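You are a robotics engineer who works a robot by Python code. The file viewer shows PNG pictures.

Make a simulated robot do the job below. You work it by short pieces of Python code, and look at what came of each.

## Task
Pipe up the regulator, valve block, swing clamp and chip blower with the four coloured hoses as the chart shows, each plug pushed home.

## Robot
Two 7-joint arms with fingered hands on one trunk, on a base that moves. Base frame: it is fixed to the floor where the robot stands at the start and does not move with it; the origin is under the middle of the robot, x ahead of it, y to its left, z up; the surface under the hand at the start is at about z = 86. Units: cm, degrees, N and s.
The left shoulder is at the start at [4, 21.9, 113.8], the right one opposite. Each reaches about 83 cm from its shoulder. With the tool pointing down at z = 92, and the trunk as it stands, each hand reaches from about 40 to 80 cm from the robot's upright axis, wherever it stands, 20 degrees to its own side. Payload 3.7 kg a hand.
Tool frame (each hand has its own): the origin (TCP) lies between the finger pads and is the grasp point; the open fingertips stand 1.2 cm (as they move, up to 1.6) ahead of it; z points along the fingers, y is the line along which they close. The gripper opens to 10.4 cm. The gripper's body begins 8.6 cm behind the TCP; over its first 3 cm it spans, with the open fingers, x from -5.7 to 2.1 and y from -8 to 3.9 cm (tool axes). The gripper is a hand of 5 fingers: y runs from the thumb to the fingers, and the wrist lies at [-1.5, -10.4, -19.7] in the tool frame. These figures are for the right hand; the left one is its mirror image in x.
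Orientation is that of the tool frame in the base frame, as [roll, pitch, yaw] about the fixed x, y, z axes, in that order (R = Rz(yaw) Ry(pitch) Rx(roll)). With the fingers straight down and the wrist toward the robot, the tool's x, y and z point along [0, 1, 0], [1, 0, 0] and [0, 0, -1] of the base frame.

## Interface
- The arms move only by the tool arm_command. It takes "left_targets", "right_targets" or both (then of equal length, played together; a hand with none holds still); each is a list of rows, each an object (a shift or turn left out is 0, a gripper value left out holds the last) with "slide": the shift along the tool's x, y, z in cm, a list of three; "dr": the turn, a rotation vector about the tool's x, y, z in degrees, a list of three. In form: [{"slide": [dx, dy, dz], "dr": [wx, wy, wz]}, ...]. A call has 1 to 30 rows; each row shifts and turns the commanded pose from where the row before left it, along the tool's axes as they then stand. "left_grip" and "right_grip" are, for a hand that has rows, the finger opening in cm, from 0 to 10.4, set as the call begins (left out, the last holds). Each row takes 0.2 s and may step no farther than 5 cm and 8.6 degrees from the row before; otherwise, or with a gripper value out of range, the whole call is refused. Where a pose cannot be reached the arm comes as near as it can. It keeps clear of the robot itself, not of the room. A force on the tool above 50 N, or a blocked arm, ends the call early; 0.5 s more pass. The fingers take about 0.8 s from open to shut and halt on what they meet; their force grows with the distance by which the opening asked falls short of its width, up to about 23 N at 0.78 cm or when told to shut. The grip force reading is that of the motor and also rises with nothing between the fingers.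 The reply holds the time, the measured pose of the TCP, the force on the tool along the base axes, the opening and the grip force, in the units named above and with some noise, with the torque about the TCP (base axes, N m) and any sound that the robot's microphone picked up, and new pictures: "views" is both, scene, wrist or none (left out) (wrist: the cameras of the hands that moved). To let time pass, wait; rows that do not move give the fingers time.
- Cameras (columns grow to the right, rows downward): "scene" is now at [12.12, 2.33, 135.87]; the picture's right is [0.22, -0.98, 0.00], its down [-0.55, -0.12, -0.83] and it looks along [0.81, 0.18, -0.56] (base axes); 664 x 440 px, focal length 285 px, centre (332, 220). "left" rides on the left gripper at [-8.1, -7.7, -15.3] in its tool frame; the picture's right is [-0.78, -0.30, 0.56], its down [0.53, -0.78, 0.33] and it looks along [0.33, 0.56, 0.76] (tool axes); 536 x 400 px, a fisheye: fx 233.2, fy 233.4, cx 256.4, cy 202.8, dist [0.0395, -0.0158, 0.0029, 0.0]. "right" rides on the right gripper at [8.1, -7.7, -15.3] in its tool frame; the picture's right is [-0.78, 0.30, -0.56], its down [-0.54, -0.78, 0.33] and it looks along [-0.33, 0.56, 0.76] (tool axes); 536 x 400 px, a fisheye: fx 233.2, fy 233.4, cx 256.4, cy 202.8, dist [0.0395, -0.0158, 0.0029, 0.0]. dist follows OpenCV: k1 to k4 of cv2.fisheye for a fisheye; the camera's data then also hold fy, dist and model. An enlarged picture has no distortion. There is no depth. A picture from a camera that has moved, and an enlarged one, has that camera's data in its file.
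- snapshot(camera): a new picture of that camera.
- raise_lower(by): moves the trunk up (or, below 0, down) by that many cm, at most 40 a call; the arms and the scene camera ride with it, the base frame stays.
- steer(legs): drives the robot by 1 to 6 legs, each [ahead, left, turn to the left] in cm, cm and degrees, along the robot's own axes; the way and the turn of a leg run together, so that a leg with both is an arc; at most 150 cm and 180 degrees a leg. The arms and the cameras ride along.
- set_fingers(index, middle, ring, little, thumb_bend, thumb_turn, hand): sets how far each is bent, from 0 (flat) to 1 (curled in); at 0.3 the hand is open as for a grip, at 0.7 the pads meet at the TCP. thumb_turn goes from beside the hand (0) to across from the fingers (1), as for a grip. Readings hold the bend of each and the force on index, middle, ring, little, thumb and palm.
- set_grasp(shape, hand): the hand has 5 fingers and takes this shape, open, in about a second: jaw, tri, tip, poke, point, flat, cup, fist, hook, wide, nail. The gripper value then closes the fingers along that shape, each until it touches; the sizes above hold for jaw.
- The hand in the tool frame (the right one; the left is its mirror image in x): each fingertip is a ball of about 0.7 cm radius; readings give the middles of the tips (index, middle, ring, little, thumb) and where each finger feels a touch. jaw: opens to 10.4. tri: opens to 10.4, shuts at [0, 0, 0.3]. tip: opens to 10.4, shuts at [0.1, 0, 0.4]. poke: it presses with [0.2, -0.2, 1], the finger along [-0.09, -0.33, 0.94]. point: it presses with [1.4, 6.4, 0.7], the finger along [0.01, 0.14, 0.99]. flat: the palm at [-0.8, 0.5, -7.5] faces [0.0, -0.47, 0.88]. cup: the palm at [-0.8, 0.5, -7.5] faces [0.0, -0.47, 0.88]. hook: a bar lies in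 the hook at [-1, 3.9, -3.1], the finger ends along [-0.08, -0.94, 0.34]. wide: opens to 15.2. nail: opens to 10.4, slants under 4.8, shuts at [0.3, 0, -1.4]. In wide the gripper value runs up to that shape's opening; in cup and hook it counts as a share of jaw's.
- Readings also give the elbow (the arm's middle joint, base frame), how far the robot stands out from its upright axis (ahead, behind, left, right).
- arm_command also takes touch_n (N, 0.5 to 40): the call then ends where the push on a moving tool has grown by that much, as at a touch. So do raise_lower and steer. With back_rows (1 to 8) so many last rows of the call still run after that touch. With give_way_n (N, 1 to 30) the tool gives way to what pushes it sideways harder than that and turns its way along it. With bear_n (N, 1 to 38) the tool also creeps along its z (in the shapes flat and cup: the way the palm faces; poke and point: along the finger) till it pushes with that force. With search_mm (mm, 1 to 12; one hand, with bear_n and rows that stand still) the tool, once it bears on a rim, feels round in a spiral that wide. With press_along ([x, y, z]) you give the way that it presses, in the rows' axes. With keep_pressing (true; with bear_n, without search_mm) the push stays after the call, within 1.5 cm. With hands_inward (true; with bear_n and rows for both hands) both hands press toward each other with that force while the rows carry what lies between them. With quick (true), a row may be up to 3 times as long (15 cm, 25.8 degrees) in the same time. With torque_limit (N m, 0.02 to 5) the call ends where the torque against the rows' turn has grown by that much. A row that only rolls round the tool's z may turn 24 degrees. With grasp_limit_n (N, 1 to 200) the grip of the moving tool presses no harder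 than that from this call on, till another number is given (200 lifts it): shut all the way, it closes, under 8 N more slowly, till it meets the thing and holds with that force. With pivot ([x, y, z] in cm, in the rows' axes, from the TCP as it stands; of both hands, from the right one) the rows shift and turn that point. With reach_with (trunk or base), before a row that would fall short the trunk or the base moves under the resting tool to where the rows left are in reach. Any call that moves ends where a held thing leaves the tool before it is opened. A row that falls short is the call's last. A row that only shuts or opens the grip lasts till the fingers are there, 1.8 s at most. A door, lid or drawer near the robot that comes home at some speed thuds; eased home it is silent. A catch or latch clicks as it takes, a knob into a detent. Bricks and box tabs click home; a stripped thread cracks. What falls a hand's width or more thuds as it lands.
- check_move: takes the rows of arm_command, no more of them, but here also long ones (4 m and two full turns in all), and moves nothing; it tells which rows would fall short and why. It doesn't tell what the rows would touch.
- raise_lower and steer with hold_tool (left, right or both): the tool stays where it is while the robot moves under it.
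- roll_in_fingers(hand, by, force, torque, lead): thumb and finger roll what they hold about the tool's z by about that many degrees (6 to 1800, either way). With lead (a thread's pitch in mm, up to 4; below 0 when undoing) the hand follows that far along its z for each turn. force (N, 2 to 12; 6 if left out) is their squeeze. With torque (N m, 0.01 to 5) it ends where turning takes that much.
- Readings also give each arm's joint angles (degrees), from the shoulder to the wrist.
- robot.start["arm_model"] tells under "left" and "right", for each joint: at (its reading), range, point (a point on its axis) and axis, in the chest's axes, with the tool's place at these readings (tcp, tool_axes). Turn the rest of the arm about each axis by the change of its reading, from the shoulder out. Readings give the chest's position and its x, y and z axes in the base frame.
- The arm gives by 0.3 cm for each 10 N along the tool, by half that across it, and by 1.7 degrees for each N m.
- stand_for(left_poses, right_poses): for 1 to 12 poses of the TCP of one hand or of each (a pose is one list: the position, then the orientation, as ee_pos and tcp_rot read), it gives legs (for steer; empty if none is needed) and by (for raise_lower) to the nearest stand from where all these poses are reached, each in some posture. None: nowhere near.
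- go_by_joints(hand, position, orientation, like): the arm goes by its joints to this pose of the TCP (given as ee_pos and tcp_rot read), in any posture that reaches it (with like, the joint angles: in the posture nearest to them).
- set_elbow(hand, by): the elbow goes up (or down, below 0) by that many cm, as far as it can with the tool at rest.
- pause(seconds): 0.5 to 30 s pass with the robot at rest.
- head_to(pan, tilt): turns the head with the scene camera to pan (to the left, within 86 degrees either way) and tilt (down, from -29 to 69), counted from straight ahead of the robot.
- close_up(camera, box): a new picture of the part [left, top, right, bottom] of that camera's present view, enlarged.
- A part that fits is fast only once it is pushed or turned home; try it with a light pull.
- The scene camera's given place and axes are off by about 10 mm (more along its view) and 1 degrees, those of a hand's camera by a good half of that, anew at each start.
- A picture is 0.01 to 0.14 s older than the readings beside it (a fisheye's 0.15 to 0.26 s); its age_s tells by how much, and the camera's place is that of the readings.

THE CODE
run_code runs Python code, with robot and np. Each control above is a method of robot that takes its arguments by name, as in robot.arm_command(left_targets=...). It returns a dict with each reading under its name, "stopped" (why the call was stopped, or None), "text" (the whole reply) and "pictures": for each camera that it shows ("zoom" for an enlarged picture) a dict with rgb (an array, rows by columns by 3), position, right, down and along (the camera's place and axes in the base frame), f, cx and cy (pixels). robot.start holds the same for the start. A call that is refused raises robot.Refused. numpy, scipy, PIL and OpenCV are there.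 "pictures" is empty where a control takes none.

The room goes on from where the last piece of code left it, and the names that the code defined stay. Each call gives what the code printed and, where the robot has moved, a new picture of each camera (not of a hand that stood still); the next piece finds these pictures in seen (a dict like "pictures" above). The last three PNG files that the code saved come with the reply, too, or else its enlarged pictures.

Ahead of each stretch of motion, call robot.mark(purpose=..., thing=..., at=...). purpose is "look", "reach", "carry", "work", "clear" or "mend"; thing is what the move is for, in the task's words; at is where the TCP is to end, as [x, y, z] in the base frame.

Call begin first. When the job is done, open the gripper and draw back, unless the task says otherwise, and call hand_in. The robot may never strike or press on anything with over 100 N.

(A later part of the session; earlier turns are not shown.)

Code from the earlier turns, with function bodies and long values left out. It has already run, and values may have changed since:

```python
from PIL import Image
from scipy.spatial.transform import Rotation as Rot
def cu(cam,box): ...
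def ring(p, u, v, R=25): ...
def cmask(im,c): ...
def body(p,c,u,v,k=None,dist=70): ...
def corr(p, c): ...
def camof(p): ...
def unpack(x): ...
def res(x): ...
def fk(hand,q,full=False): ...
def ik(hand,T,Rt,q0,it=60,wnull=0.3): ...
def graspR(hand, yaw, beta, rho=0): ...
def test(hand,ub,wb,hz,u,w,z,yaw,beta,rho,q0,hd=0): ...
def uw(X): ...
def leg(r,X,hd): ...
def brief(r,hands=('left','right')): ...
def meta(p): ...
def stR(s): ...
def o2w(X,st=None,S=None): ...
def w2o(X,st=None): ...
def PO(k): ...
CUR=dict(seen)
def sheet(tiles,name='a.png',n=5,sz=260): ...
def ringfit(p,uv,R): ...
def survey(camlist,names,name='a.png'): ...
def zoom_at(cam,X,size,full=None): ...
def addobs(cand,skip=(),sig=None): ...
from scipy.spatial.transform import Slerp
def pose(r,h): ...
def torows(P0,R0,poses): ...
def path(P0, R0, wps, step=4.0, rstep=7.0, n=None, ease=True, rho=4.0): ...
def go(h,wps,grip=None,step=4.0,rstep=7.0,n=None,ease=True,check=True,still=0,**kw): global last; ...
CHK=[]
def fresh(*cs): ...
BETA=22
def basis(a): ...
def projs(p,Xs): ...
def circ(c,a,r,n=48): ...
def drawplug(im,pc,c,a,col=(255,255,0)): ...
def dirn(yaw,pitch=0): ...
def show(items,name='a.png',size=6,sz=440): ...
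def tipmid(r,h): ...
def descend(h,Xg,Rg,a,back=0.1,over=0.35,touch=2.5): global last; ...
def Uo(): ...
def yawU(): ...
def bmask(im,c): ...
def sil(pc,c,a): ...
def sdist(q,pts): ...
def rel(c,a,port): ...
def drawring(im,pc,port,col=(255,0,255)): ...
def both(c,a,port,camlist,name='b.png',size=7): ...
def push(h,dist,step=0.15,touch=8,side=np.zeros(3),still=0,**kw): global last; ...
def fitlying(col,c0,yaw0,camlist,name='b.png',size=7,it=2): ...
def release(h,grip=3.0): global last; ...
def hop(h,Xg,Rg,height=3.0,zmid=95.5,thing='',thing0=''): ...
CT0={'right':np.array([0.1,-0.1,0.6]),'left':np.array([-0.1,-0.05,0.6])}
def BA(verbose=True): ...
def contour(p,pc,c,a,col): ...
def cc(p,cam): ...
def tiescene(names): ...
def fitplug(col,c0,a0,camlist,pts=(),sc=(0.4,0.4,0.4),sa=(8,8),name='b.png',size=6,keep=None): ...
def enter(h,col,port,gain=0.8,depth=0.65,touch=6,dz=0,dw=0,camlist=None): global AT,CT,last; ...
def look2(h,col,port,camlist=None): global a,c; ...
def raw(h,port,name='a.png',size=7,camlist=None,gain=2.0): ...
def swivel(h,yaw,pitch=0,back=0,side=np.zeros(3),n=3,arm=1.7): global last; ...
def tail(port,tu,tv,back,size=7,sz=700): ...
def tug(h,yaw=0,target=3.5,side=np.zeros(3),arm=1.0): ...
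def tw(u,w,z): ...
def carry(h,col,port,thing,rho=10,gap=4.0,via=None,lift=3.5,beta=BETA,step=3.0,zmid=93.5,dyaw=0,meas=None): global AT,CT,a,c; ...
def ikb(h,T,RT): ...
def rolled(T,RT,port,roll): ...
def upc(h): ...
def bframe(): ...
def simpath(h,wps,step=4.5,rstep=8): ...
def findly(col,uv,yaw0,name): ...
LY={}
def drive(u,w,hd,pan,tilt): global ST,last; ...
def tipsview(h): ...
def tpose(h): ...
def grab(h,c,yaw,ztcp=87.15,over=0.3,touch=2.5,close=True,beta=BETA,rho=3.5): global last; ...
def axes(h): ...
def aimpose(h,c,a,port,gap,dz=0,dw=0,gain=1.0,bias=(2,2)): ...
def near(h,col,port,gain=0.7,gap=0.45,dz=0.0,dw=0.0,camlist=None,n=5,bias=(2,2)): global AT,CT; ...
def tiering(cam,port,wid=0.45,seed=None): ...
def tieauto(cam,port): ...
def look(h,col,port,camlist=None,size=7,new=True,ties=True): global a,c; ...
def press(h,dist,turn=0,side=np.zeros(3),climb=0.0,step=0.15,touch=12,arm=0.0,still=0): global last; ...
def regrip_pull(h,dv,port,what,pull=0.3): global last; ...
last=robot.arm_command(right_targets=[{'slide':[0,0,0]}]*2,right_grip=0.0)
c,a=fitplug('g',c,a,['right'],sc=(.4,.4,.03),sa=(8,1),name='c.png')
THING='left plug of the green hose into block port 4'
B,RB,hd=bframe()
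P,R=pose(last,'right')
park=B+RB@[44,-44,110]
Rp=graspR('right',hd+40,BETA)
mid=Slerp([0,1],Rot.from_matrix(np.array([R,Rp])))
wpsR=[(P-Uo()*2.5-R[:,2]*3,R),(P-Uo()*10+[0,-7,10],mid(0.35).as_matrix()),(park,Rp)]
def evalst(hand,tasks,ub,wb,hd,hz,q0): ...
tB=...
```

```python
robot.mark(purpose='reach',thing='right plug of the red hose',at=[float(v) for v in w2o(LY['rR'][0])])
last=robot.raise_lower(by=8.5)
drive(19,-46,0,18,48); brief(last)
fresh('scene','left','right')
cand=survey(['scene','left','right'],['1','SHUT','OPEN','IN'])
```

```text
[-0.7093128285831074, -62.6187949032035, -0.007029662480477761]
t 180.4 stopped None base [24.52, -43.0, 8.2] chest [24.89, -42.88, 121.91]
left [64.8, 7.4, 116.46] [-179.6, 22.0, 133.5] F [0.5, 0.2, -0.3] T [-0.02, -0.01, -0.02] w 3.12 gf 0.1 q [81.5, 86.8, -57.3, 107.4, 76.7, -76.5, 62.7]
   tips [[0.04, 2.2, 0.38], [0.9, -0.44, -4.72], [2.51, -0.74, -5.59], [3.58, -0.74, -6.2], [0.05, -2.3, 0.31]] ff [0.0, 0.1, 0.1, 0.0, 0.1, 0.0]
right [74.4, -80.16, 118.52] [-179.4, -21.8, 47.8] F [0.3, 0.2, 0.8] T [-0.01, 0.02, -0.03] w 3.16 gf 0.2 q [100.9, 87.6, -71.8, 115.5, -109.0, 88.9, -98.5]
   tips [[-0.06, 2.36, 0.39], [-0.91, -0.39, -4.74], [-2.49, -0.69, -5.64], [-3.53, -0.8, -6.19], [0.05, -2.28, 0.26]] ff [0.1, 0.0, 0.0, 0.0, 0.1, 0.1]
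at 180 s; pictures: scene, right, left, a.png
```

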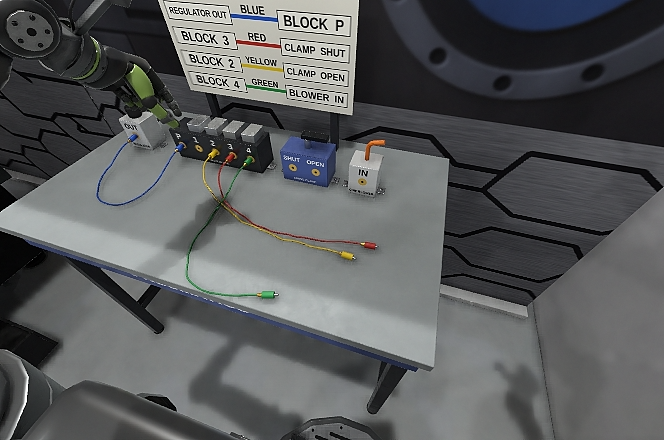

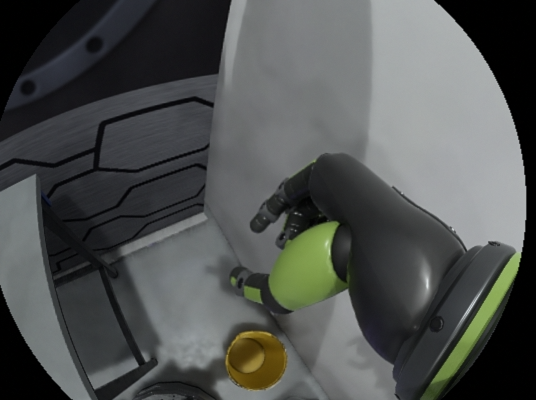

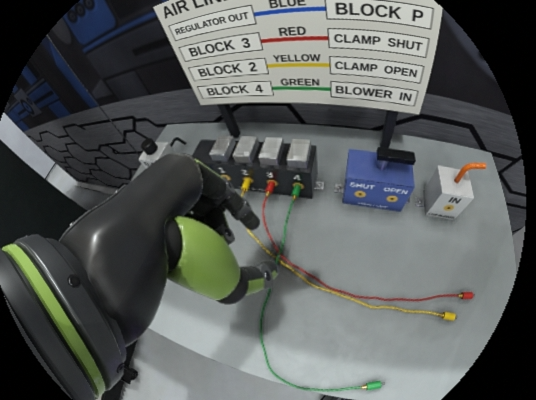

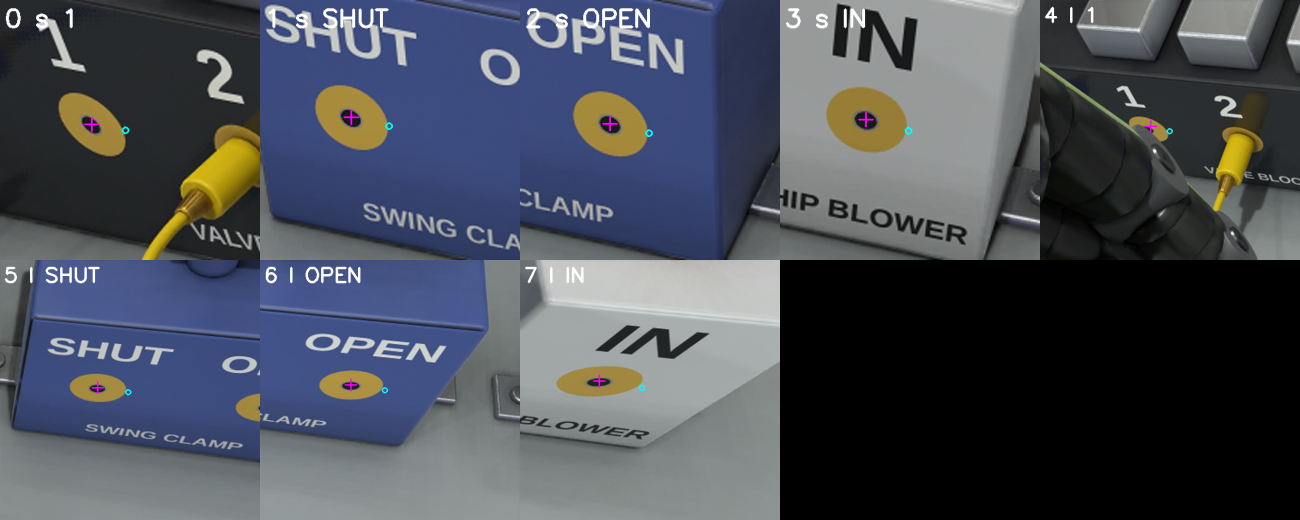

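```python
addobs(cand,skip=(4,)); BA()
TIE=['1','OPEN','IN']; tiescene(TIE)
LY['rR']=findly('r',(370,245),-78,'b.png'); LY['yR']=findly('y',(347,256),-86,'c.png')
Image.fromarray(cu('left',[230,180,480,340])['rgb']).resize((900,900),Image.LANCZOS).save('a.png')
```

```text
cost 41.4 n 138 th,u,zport,zplug [ 7.87 88.7  90.84 86.8 ] sd [0.13 0.15 0.09 0.08]
w [ 42.9   24.89  18.87  12.87   6.87   0.89 -12.61 -19.6  -33.11]
scene [-0.51  0.34 -0.12  0.07  0.23  0.24] [0.14 0.15 0.14 0.11 0.11 0.09]
left [ 0.03  0.28  0.27  0.18 -0.08  0.56] [0.13 0.13 0.12 0.12 0.09 0.1 ]
right [ 0.32  0.2   1.2   0.52  0.08 -0.02] [0.08 0.08 0.1  0.07 0.08 0.1 ]
S [[ 0.4   0.81  0.37]
 [ 0.71  0.58 -0.03]
 [ 0.74 -0.56 -0.16]] J last [[-0.01  0.01 -0.   -0.   -0.01  0.01]
 [ 0.02  0.01  0.02 -0.01 -0.   -0.01]]
worst [('gR', 15, 0.11), ('yL', 4, 0.1), ('gR', 1, 0.11), ('gR', 3, 0.12), ('bL', 0, 0.13)]
scene shifts [ 0. -0.  0.] [-0.  0. -0.] [ 0.   -0.01 -0.  ]
plug [ 75.2  -28.72  86.78] yaw,pitch [-77.58   0.02] sd [0.05 0.04 0.02 0.54 0.3 ] shifts [-0.   -0.01]
plug [ 75.2  -28.73  86.78] yaw,pitch [-77.52   0.02] sd [0.05 0.04 0.02 0.55 0.3 ] shifts [-0.   -0.01]
plug [ 75.2  -28.72  86.78] yaw,pitch [-77.4    0.03] sd [0.05 0.04 0.02 0.54 0.3 ] shifts [-0.   -0.01]
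r table frame 71.2 -39.6 yaw -85.4
plug [ 70.15 -25.03  86.78] yaw,pitch [-85.76   0.02] sd [0.05 0.04 0.02 0.47 0.29] shifts [ 0.   -0.01]
plug [ 70.15 -25.03  86.78] yaw,pitch [-85.89   0.01] sd [0.05 0.04 0.02 0.47 0.29] shifts [ 0.   -0.01]
plug [ 70.14 -25.03  86.78] yaw,pitch [-85.84   0.03] sd [0.05 0.04 0.02 0.48 0.29] shifts [ 0.   -0.01]
y table frame 66.7 -35.2 yaw -93.9
at 180 s; pictures: b.png, c.png, a.png
```

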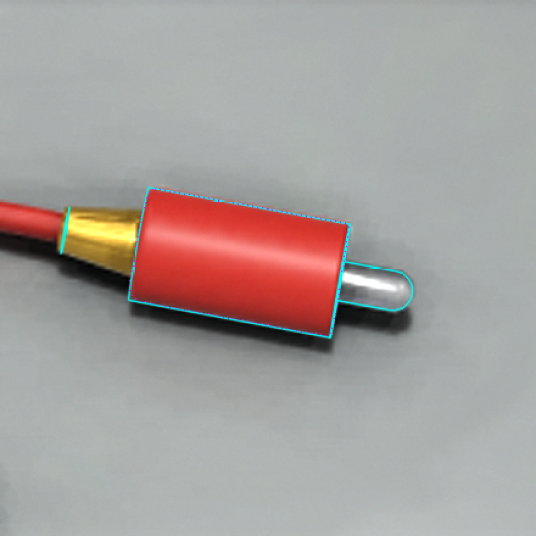

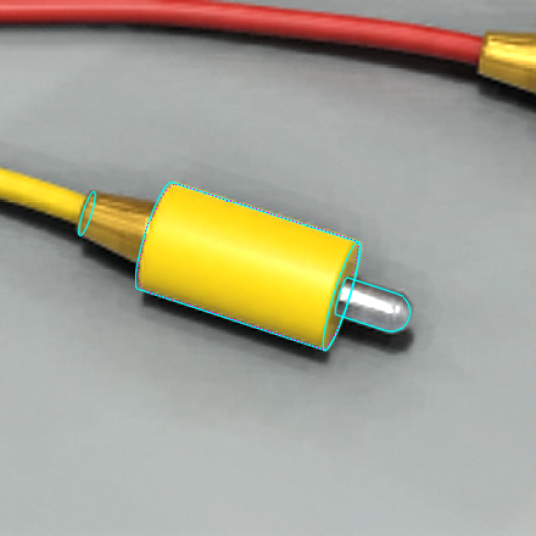

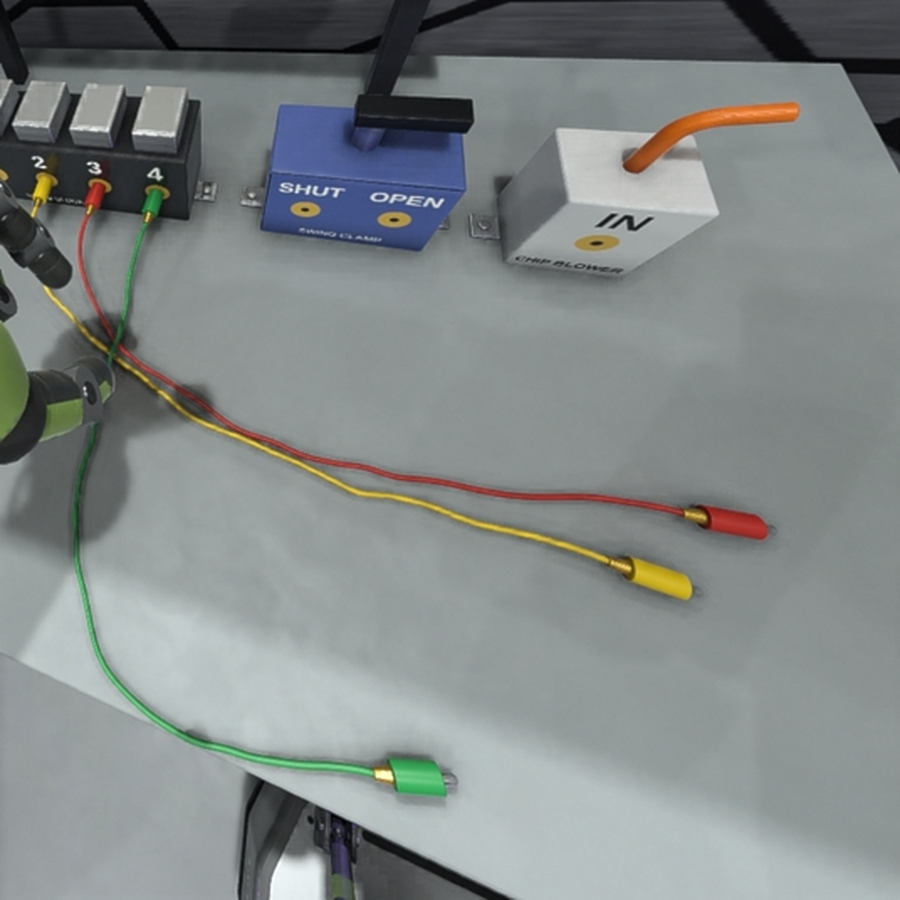

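```python
cr=w2o(LY['rR'][0]); yr=LY['rR'][1]+yawU()
Rg=graspR('left',yr,BETA); pre=cr+[0,0,3.4]
P,R=pose(last,'left'); mid=Slerp([0,1],Rot.from_matrix(np.array([R,Rg])))
wps=[(P*0.25+pre*0.75+[0,0,1.0],mid(0.85).as_matrix()),(pre,Rg)]
go('left',wps,check='only')
if 'every row' in CHK[-1]:
    robot.mark(purpose='reach',thing='right plug of the red hose',at=[float(v) for v in cr+[0,0,.5]])
    go('left',wps,grip=2.7,check=False); fresh('scene','left')
    cand=survey(['left'],['SHUT','OPEN','IN'])
    cr,yr=fitlying('r',cr,yr,['left'])
```

```text
14 every row is in reach
left fingertips at the last pose, as now bent (base frame): [[77.3, -28.4, 89.8], [74.2, -26.3, 94.2], [73.5, -24.5, 94.4], [73.1, -23.4, 94.5], [72.9, -29.3, 89.9]]
rows 14 miss [ 0.06  0.11 -0.07] [0.2  0.04 0.1 ]
t 184.2 stopped None base [24.52, -43.01, 8.2] chest [25.03, -43.12, 121.98]
left [75.26, -28.61, 90.11] [-180.0, 21.8, 102.7] F [0.2, 0.3, 0.0] T [0.01, -0.03, 0.05] w 2.73 gf 0.1 q [59.2, 39.6, -77.2, 106.2, 33.9, -59.6, 85.0]
   tips [[-0.07, 2.05, 0.4], [0.9, -0.44, -4.72], [2.47, -0.67, -5.47], [3.69, -0.84, -6.06], [0.03, -2.12, 0.3]] ff [0.0, 0.0, 0.0, 0.0, 0.0, 0.0]
  >> left joints allow a turn about the tool's z of: [40.0, -130.0]
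plug [ 75.44 -28.43  86.78] yaw,pitch [-77.53  -0.03] sd [0.04 0.04 0.02 0.46 0.28] shifts [-0. -0.]
plug [ 75.45 -28.42  86.78] yaw,pitch [-77.59  -0.05] sd [0.04 0.04 0.02 0.45 0.28] shifts [-0.  0.]
at 184 s; pictures: scene, left, a.png, b.png
```

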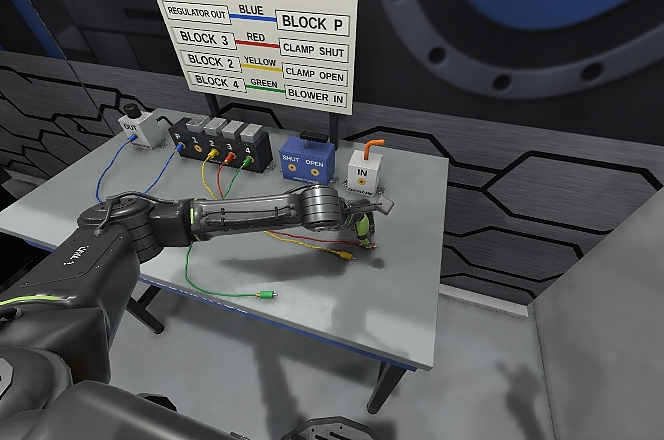

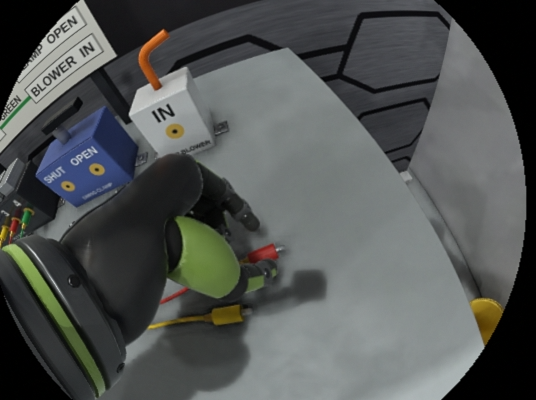

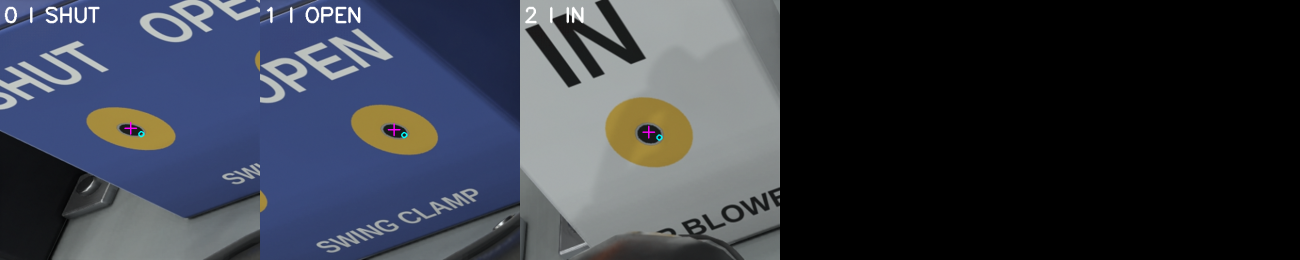

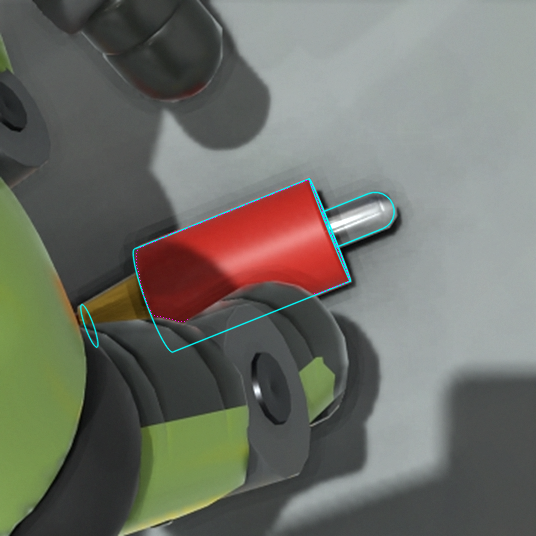

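```python
addobs(cand); BA(False)
cr,yr=fitlying('r',cr,yr,['left'],it=1)
CT0['left']=np.array([-0.15,-0.05,0.55])
def down(h,col,c0,y0):
    global c,a
    grab(h,c0,y0,ztcp=87.25,rho=0,over=0.4,close=False)
    fresh('scene',h); P,R=tpose(h)
    c,a=fitplug(col,P+R@CT0[h],dirn(y0),[h],sc=(.5,.5,.03),sa=(8,1)); print('in tool',R.T@(c-P),R.T@a); return R.T@(c-P)
ct=down('left','r',cr,yr)
pcs=cc(CUR['scene'],'scene')
```

```text
cost 44.0 n 141 th,u,zport,zplug [ 7.9  88.67 90.84 86.8 ] sd [0.12 0.15 0.09 0.08]
plug [ 75.36 -28.65  86.77] yaw,pitch [-77.15  -0.15] sd [0.04 0.04 0.02 0.46 0.29] shifts [-0.    0.01]
t 187.0 stopped stopped in row 10 (left hand): the force on the tool changed by as much as was asked; the commanded pose now lies on the row's line, as far along as the tool got base [24.52, -43.0, 8.2] chest [25.03, -43.12, 121.98]
left [75.06, -28.39, 87.3] [-179.9, 22.0, 102.7] F [0.2, -0.8, 1.2] T [-0.02, 0.03, 0.03] w 2.8 gf 0.1 q [55.8, 39.4, -77.6, 103.8, 30.7, -56.1, 85.3]
   tips [[-0.07, 2.05, 0.4], [0.9, -0.44, -4.72], [2.47, -0.67, -5.47], [3.69, -0.84, -6.06], [0.03, -2.12, 0.3]] ff [0.1, 0.0, 0.0, 0.0, 0.3, 0.1]
  >> left_touch: [-, -, -, -, [0.64, -2.26, 1.21]]
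  >> left joints allow a turn about the tool's z of: [40.0, -130.0]
  >> stopped in row 10 (left hand): the force on the tool changed by as much as was asked; the commanded pose now lies on the row's line, as far along as the tool got
aim [ 75.22 -28.22  87.25]
plug [ 75.33 -28.74  86.92] yaw,pitch [-77.39  -0.18] sd [0.04 0.04 0.03 0.58 0.88] shifts [ 0. -0.]
in tool [-0.28  0.05  0.6 ] [-0.93 -0.    0.38]
at 187 s; pictures: scene, left, b.png
```

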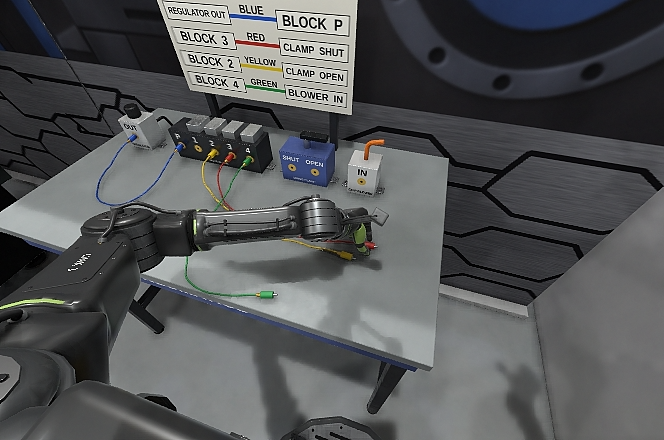

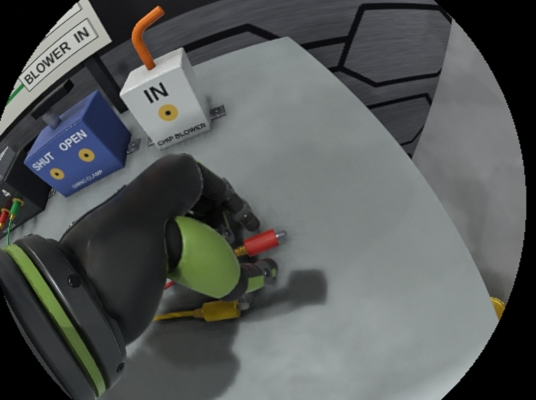

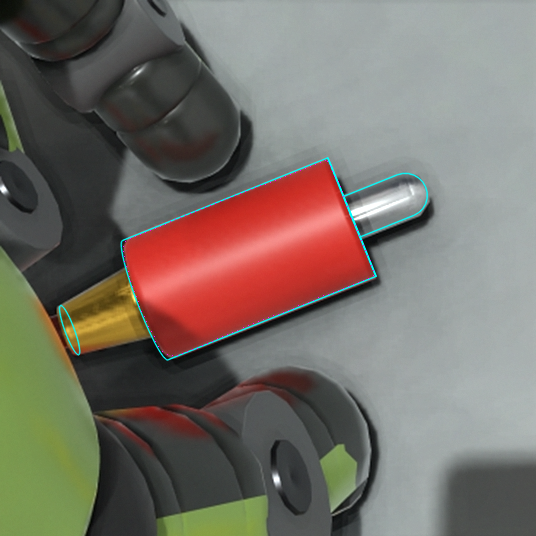

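```python
def shut(h,col):
    global last,c,a
    last=robot.arm_command(**{h+'_targets':[{'slide':[0,0,0]}]*2,h+'_grip':0.0}); brief(last,(h,))
    fresh(h); P,R=tpose(h)
    c,a=fitplug(col,c,a,[h],sc=(.4,.4,.03),sa=(8,1),name='c.png'); print('in tool',R.T@(c-P),R.T@a); return R.T@(c-P),R.T@a
ct,at=shut('left','r')
ATL=np.array([-np.cos(np.radians(22)),0,np.sin(np.radians(22))])
if last['left_gripper_width']>0.7:
    ok=carry('left','r','SHUT','right plug of the red hose to clamp SHUT',rho=22,gap=3.0,via=[(tw(74.5,-31,95),0.5),(tw(79,-17.5,94.5),0.92)],dyaw=3,meas=(ct+[0.1,0,0.1],ATL))
    if ok:
        TIE=['OPEN','IN']; look('left','r','SHUT',new=False)
```

```text
t 188.7 stopped None base [24.52, -43.0, 8.2] chest [25.01, -43.12, 121.98]
left [75.05, -28.39, 87.34] [180.0, 22.1, 102.7] F [-0.7, 0.4, 1.1] T [0.04, 0.01, -0.02] w 0.87 gf 23.1 q [55.8, 39.4, -77.6, 103.9, 30.6, -56.1, 85.4]
   tips [[-0.07, 1.08, 0.47], [0.89, -0.44, -5.38], [2.41, -0.68, -6.15], [3.64, -0.64, -6.66], [-0.09, -1.14, 0.39]] ff [20.6, 0.0, 0.0, 0.0, 20.9, 0.0]
  >> left_mean force: [-0.07, -0.08, 0.8]
  >> left_touch: [[-0.04, 0.78, 0.47], -, -, -, [0.05, -0.62, 0.38]]
  >> right_mean force: [-0.09, 0.13, 0.14]
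  >> left joints allow a turn about the tool's z of: [40.0, -130.0]
plug [ 75.19 -28.74  86.92] yaw,pitch [-78.45  -0.28] sd [0.04 0.04 0.03 0.52 0.64] shifts [-0. -0.]
in tool [-0.23 -0.09  0.62] [-0.92 -0.02  0.38]
19 every row is in reach
left fingertips at the last pose, as now bent (base frame): [[83.3, 0.9, 90.5], [80.2, 0.7, 95.7], [78.5, 0.1, 95.9], [77.3, 0.0, 96.0], [83.7, -1.1, 91.5]]
rows 19 miss [ 0.05  0.11 -0.22] [-0.03  0.23 -0.12]
t 193.6 stopped None base [24.52, -43.0, 8.2] chest [25.03, -43.08, 121.88]
left [83.27, -0.06, 91.16] [-156.5, 20.1, -160.5] F [-0.4, 0.8, -0.1] T [-0.01, -0.01, 0.0] w 0.87 gf 23.3 q [61.2, 37.9, -56.2, 67.7, 41.2, -85.5, 126.0]
   tips [[-0.07, 1.08, 0.47], [0.83, -0.19, -5.85], [2.5, -0.39, -6.61], [3.71, -0.54, -7.13], [-0.06, -1.04, 0.26]] ff [19.9, 0.0, 0.0, 0.1, 19.8, 0.1]
  >> left_touch: [[-0.03, 0.8, 0.47], -, -, -, [-0.02, -0.6, 0.41]]
  >> left joints allow a turn about the tool's z of: [100.0, -50.0]
ring shift left [-0.23  0.06 -0.04] extent ratio 0.97
scene shifts [0.02 0.04 0.03] [0.01 0.04 0.03]
plug [83.68 -0.21 90.4 ] yaw,pitch [10.43 -1.24] sd [0.03 0.03 0.05 0.4  1.11] shifts [-0.03 -0.03  0.04  0.  ]
pin tip - port (along,left,up) [-2.94  0.17 -0.49] yaw err 2.4 pitch -1.2
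in tool [-0.11  0.    0.89] [-0.92 -0.    0.39] was [-0.13 -0.09  0.72] [-0.93  0.    0.37]
at 194 s; pictures: scene, left, c.png, a.png, b.png
```

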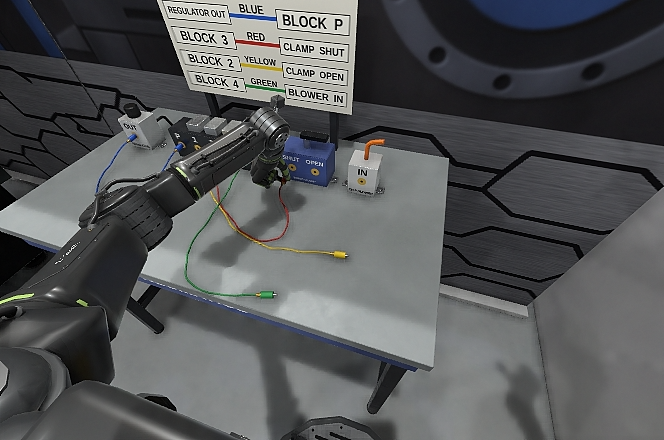

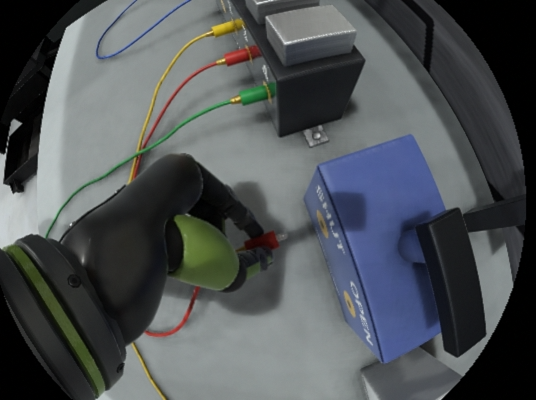

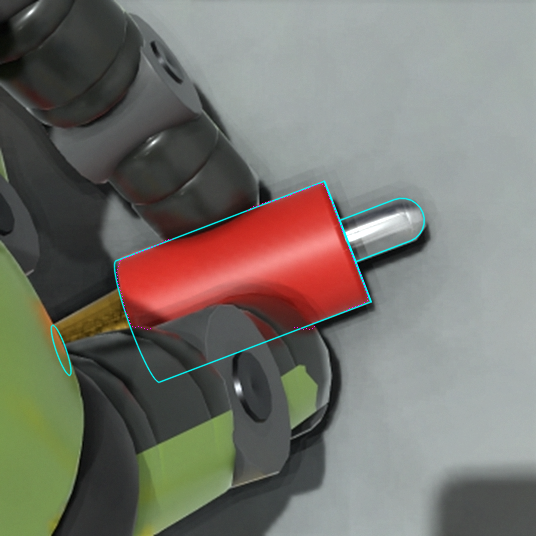

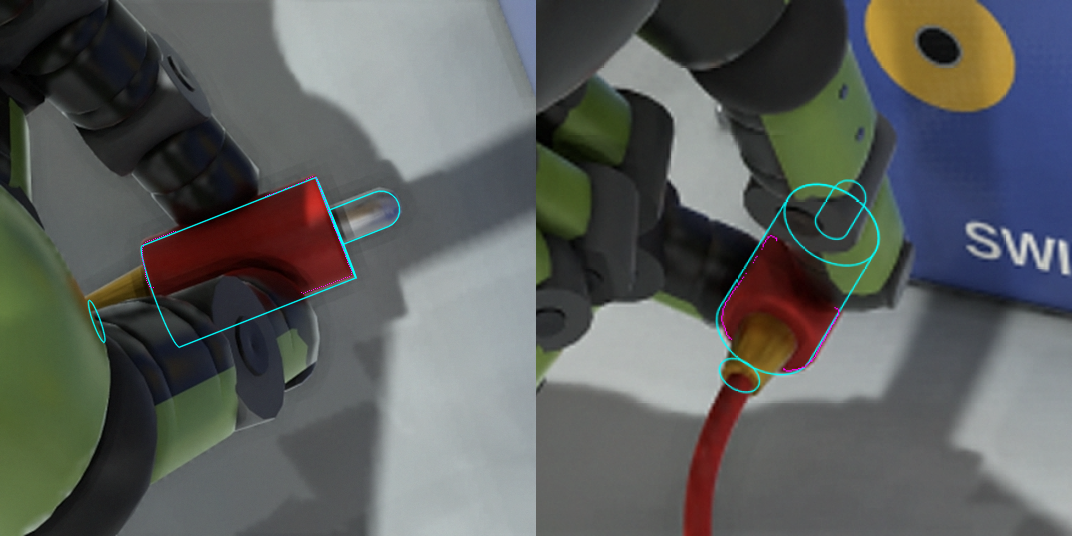

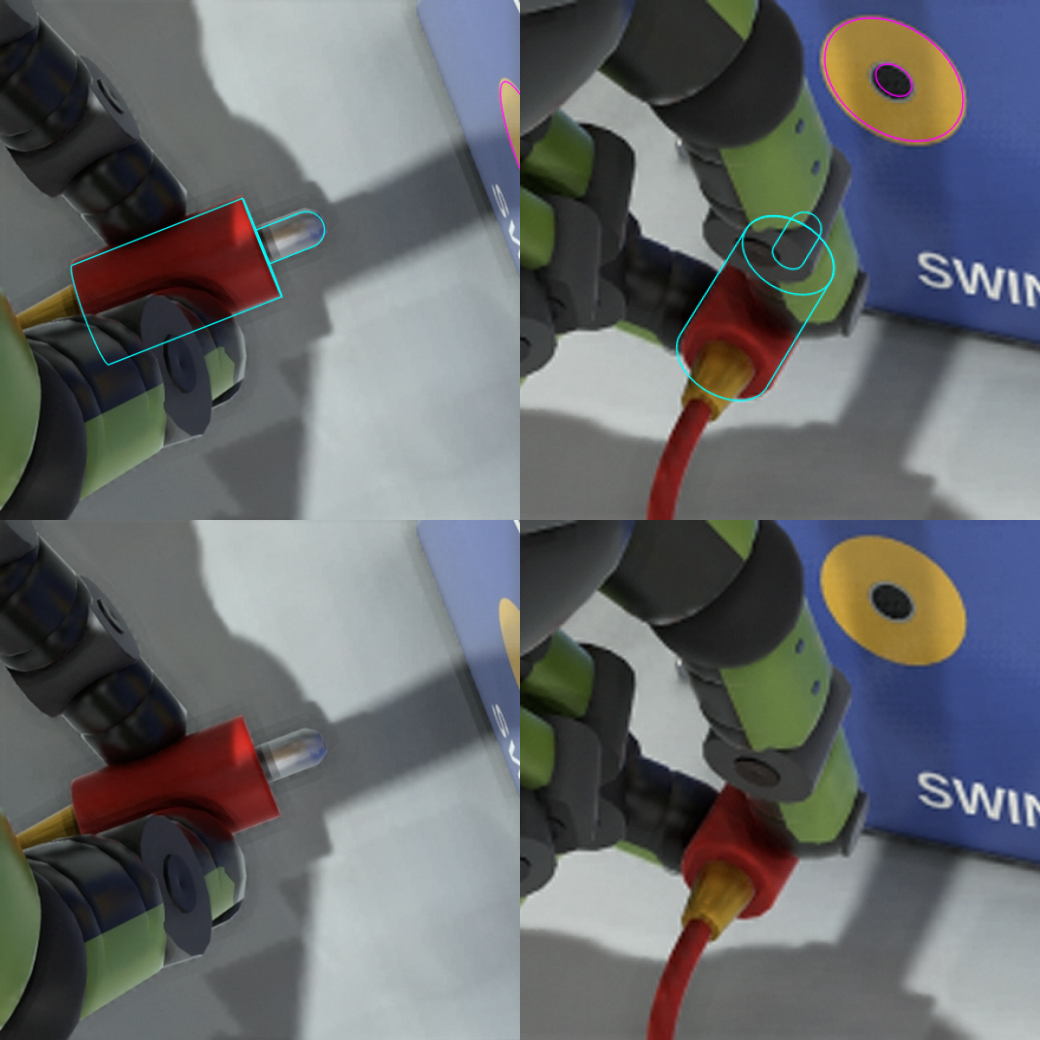

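```python
near('left','r','SHUT',gain=0.7,bias=(2.5,2.0),n=4)
```

```text
rows 4 miss [-0.05  0.01  0.16] [ 0.01 -0.5   0.28]
t 194.8 stopped None base [24.52, -43.0, 8.2] chest [25.04, -43.09, 121.88]
left [85.73, 0.16, 91.86] [-156.5, 19.5, -160.8] F [0.7, 0.1, 0.1] T [0.03, -0.01, 0.03] w 0.82 gf 23.1 q [65.0, 33.0, -56.3, 57.6, 40.9, -83.6, 121.1]
   tips [[-0.07, 1.08, 0.47], [0.83, -0.19, -5.85], [2.5, -0.39, -6.61], [3.71, -0.54, -7.13], [-0.06, -1.11, 0.23]] ff [19.5, 0.0, 0.0, 0.0, 19.5, 0.0]
  >> left_touch: [[0.0, 0.78, 0.45], -, -, -, [-0.1, -0.61, 0.44]]
  >> left joints allow a turn about the tool's z of: [90.0, -30.0]
ring shift left [-0.29 -0.1  -0.01] extent ratio 0.95
scene shifts [0.02 0.04 0.03] [0.01 0.04 0.03]
plug [86.17 -0.05 91.11] yaw,pitch [10.88 -1.82] sd [0.03 0.03 0.05 0.42 1.17] shifts [ 0.  0. -0.  0.]
pin tip - port (along,left,up) [-0.46 -0.01  0.2 ] yaw err 2.8 pitch -1.8
in tool [-0.18 -0.05  0.86] [-0.92  0.01  0.39] was [-0.11  0.    0.89] [-0.92 -0.    0.39]
at 195 s; pictures: scene, left, a.png, b.png
```

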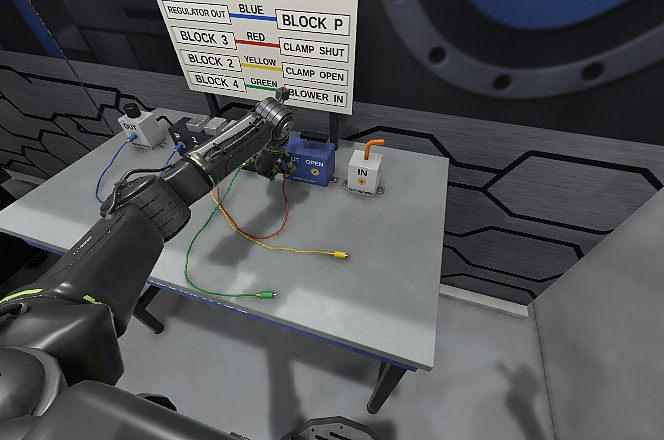

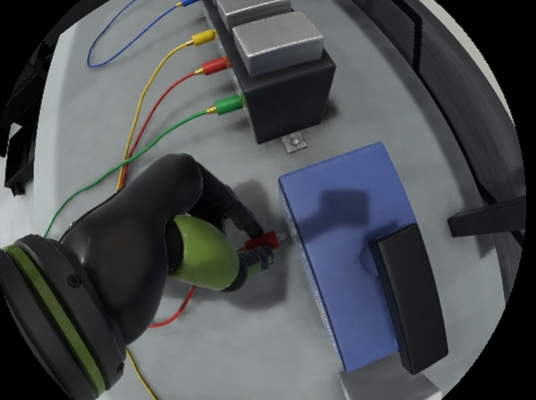

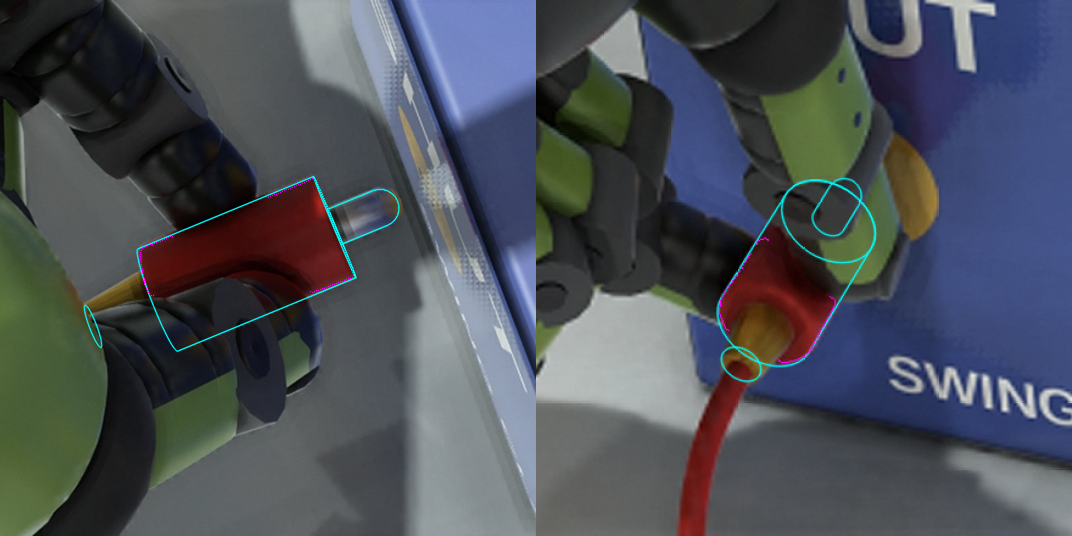

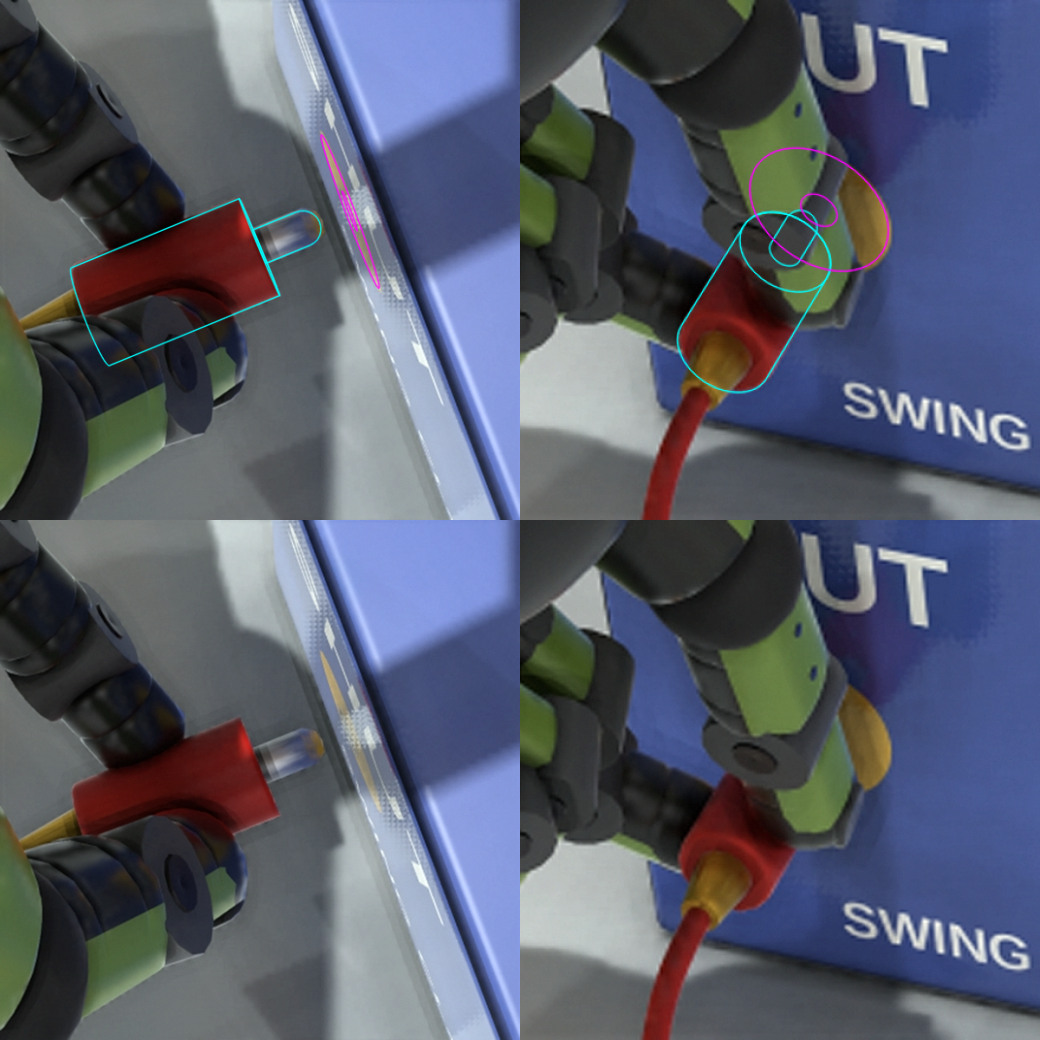

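```python
print(pose(last,'left'))
print(THING if 'THING' in globals() else None)
```

```text
(array([85.73,  0.16, 91.86]), array([[-0.89, -0.18,  0.42],
       [-0.31,  0.91, -0.28],
       [-0.33, -0.38, -0.86]]))
left plug of the green hose into block port 4
at 195 s; pictures: none, as the robot has not moved
```

```python
THING='right plug of the red hose into clamp port SHUT'
P,R=pose(last,'left')
robot.mark(purpose='work',thing=THING,at=[float(v) for v in P+Uo()*1.9+[0,0,-0.17]])
press('left',1.1,side=np.array([0,0,-0.17]),touch=6)
raw('left','SHUT',gain=1.8)
```

```text
t 197.0 stopped stopped in row 8 (left hand): the force on the tool changed by as much as was asked; the commanded pose now lies on the row's line, as far along as the tool got base [24.52, -43.01, 8.2] chest [25.0, -43.1, 121.88]
left [86.48, 0.32, 91.54] [-156.6, 19.3, -160.9] F [-1.6, 0.5, 0.6] T [0.0, 0.02, -0.04] w 0.82 gf 23.1 q [66.0, 31.0, -56.3, 53.4, 40.5, -82.5, 119.5]
   tips [[-0.07, 1.08, 0.47], [0.83, -0.19, -5.85], [2.5, -0.39, -6.61], [3.71, -0.54, -7.13], [-0.06, -1.11, 0.23]] ff [19.7, 0.0, 0.0, 0.1, 19.5, 0.1]
  >> left_touch: [[0.02, 0.77, 0.46], -, -, -, [-0.04, -0.52, 0.46]]
  >> left joints allow a turn about the tool's z of: [90.0, -20.0]
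  >> stopped in row 8 (left hand): the force on the tool changed by as much as was asked; the commanded pose now lies on the row's line, as far along as the tool got
went (u,index,up) [ 0.76  0.17 -0.28] F [-1.51  0.44  0.83]
at 197 s; pictures: scene, left, a.png
```

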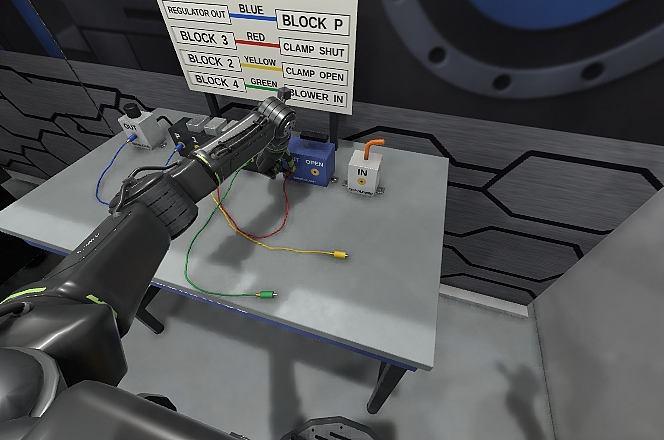

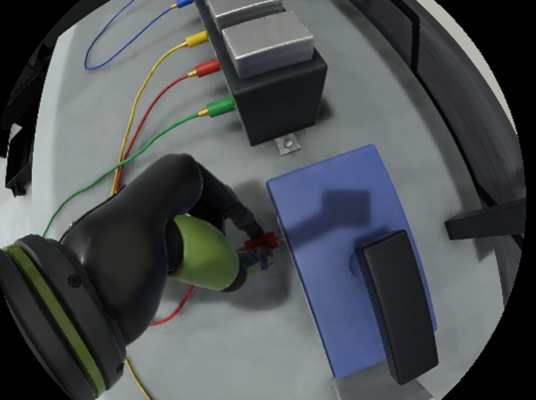

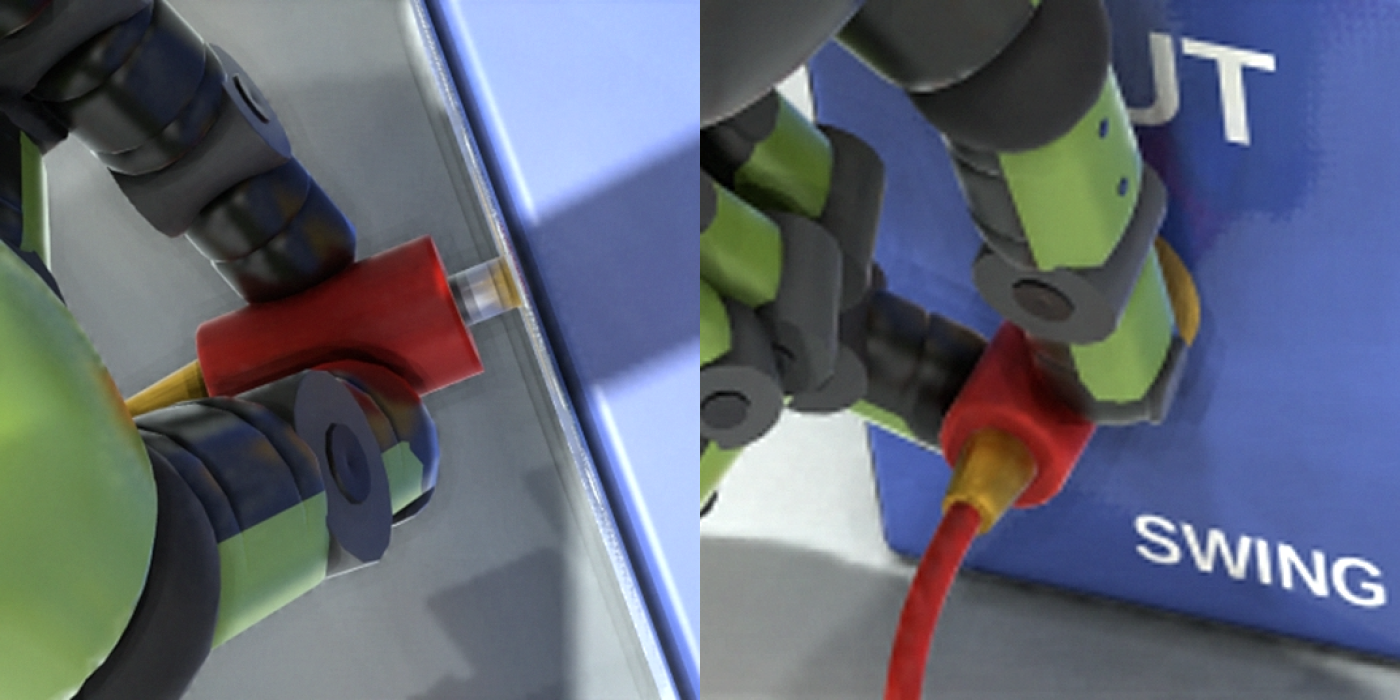

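```python
look('left','r','SHUT',new=False)
```

```text
ring shift left [-0.15  0.01  0.  ] extent ratio 0.22
ring shift left [-0.17  0.01 -0.  ] extent ratio 0.22
ring shift left [ 0.44  0.12 -0.01] extent ratio 0.61
ring shift left [-0.15  0.01 -0.  ] extent ratio 0.22
ring shift left [ 0.49  0.12 -0.01] extent ratio 0.61
scene shifts [0.03 0.03 0.03] [0.02 0.03 0.03]
plug [87.09  0.14 90.7 ] yaw,pitch [10.37 -2.43] sd [0.04 0.03 0.05 0.41 1.33] shifts [ 0.07  0.03 -0.07  0.06]
pin tip - port (along,left,up) [ 0.48  0.03 -0.24] yaw err 2.3 pitch -2.4
in tool [0.07 0.16 1.02] [-0.92  0.01  0.4 ] was [-0.11  0.    0.89] [-0.92 -0.    0.39]
at 197 s; pictures: a.png, b.png
```

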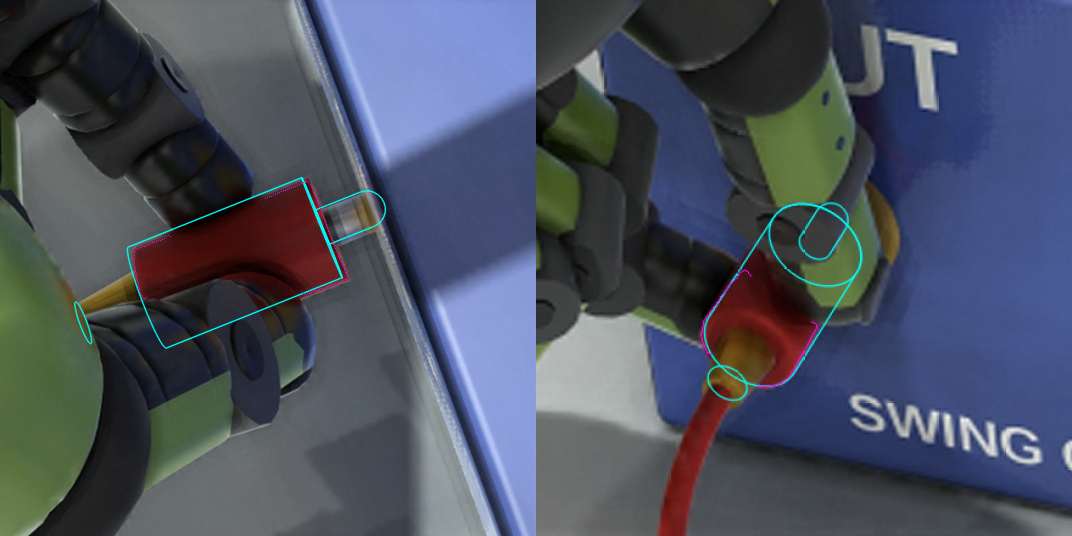

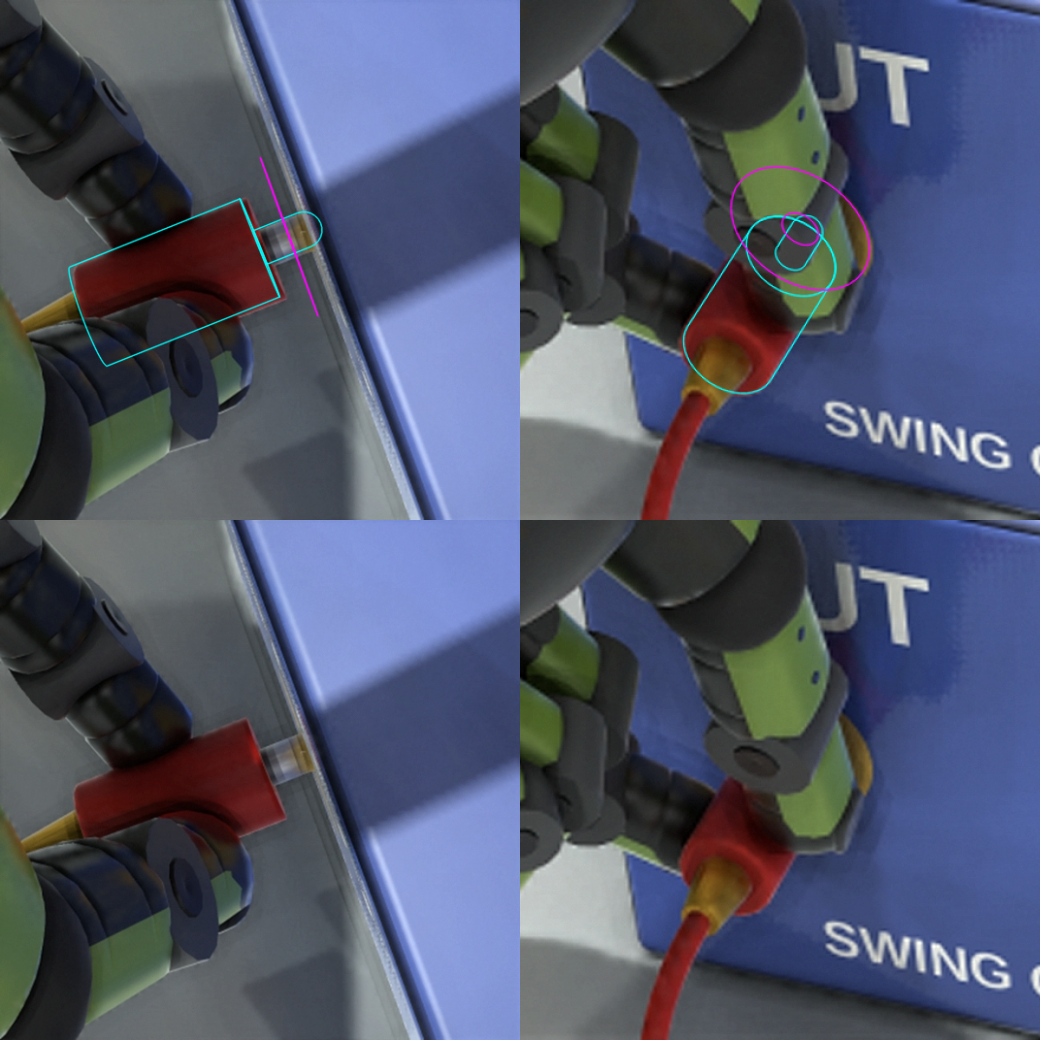

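```python
press('left',1.2,turn=3,climb=0.15,touch=11)
raw('left','SHUT',gain=1.8)
```

```text
t 199.1 stopped stopped in row 8 (left hand): the force on the tool changed by as much as was asked; the commanded pose now lies on the row's line, as far along as the tool got base [24.52, -43.01, 8.1] chest [24.9, -43.05, 121.8]
left [86.79, 0.54, 91.64] [-156.9, 18.1, -158.5] F [-6.4, -0.7, 0.8] T [-0.01, 0.04, 0.0] w 0.81 gf 22.9 q [67.6, 28.5, -56.2, 48.3, 39.9, -83.2, 119.4]
   tips [[-0.16, 1.2, 0.34], [0.83, -0.19, -5.85], [2.5, -0.39, -6.61], [3.71, -0.54, -7.13], [0.19, -1.0, 0.17]] ff [20.3, 0.1, 0.0, 0.0, 20.5, 0.0]
  >> left_touch: [[0.02, 0.87, 0.49], -, -, -, [0.18, -0.58, 0.38]]
  >> left joints allow a turn about the tool's z of: [90.0, -20.0]
  >> stopped in row 8 (left hand): the force on the tool changed by as much as was asked; the commanded pose now lies on the row's line, as far along as the tool got
went (u,index,up) [0.34 0.12 0.16] F [-6.44 -0.11  0.82]
at 199 s; pictures: scene, left, a.png
```

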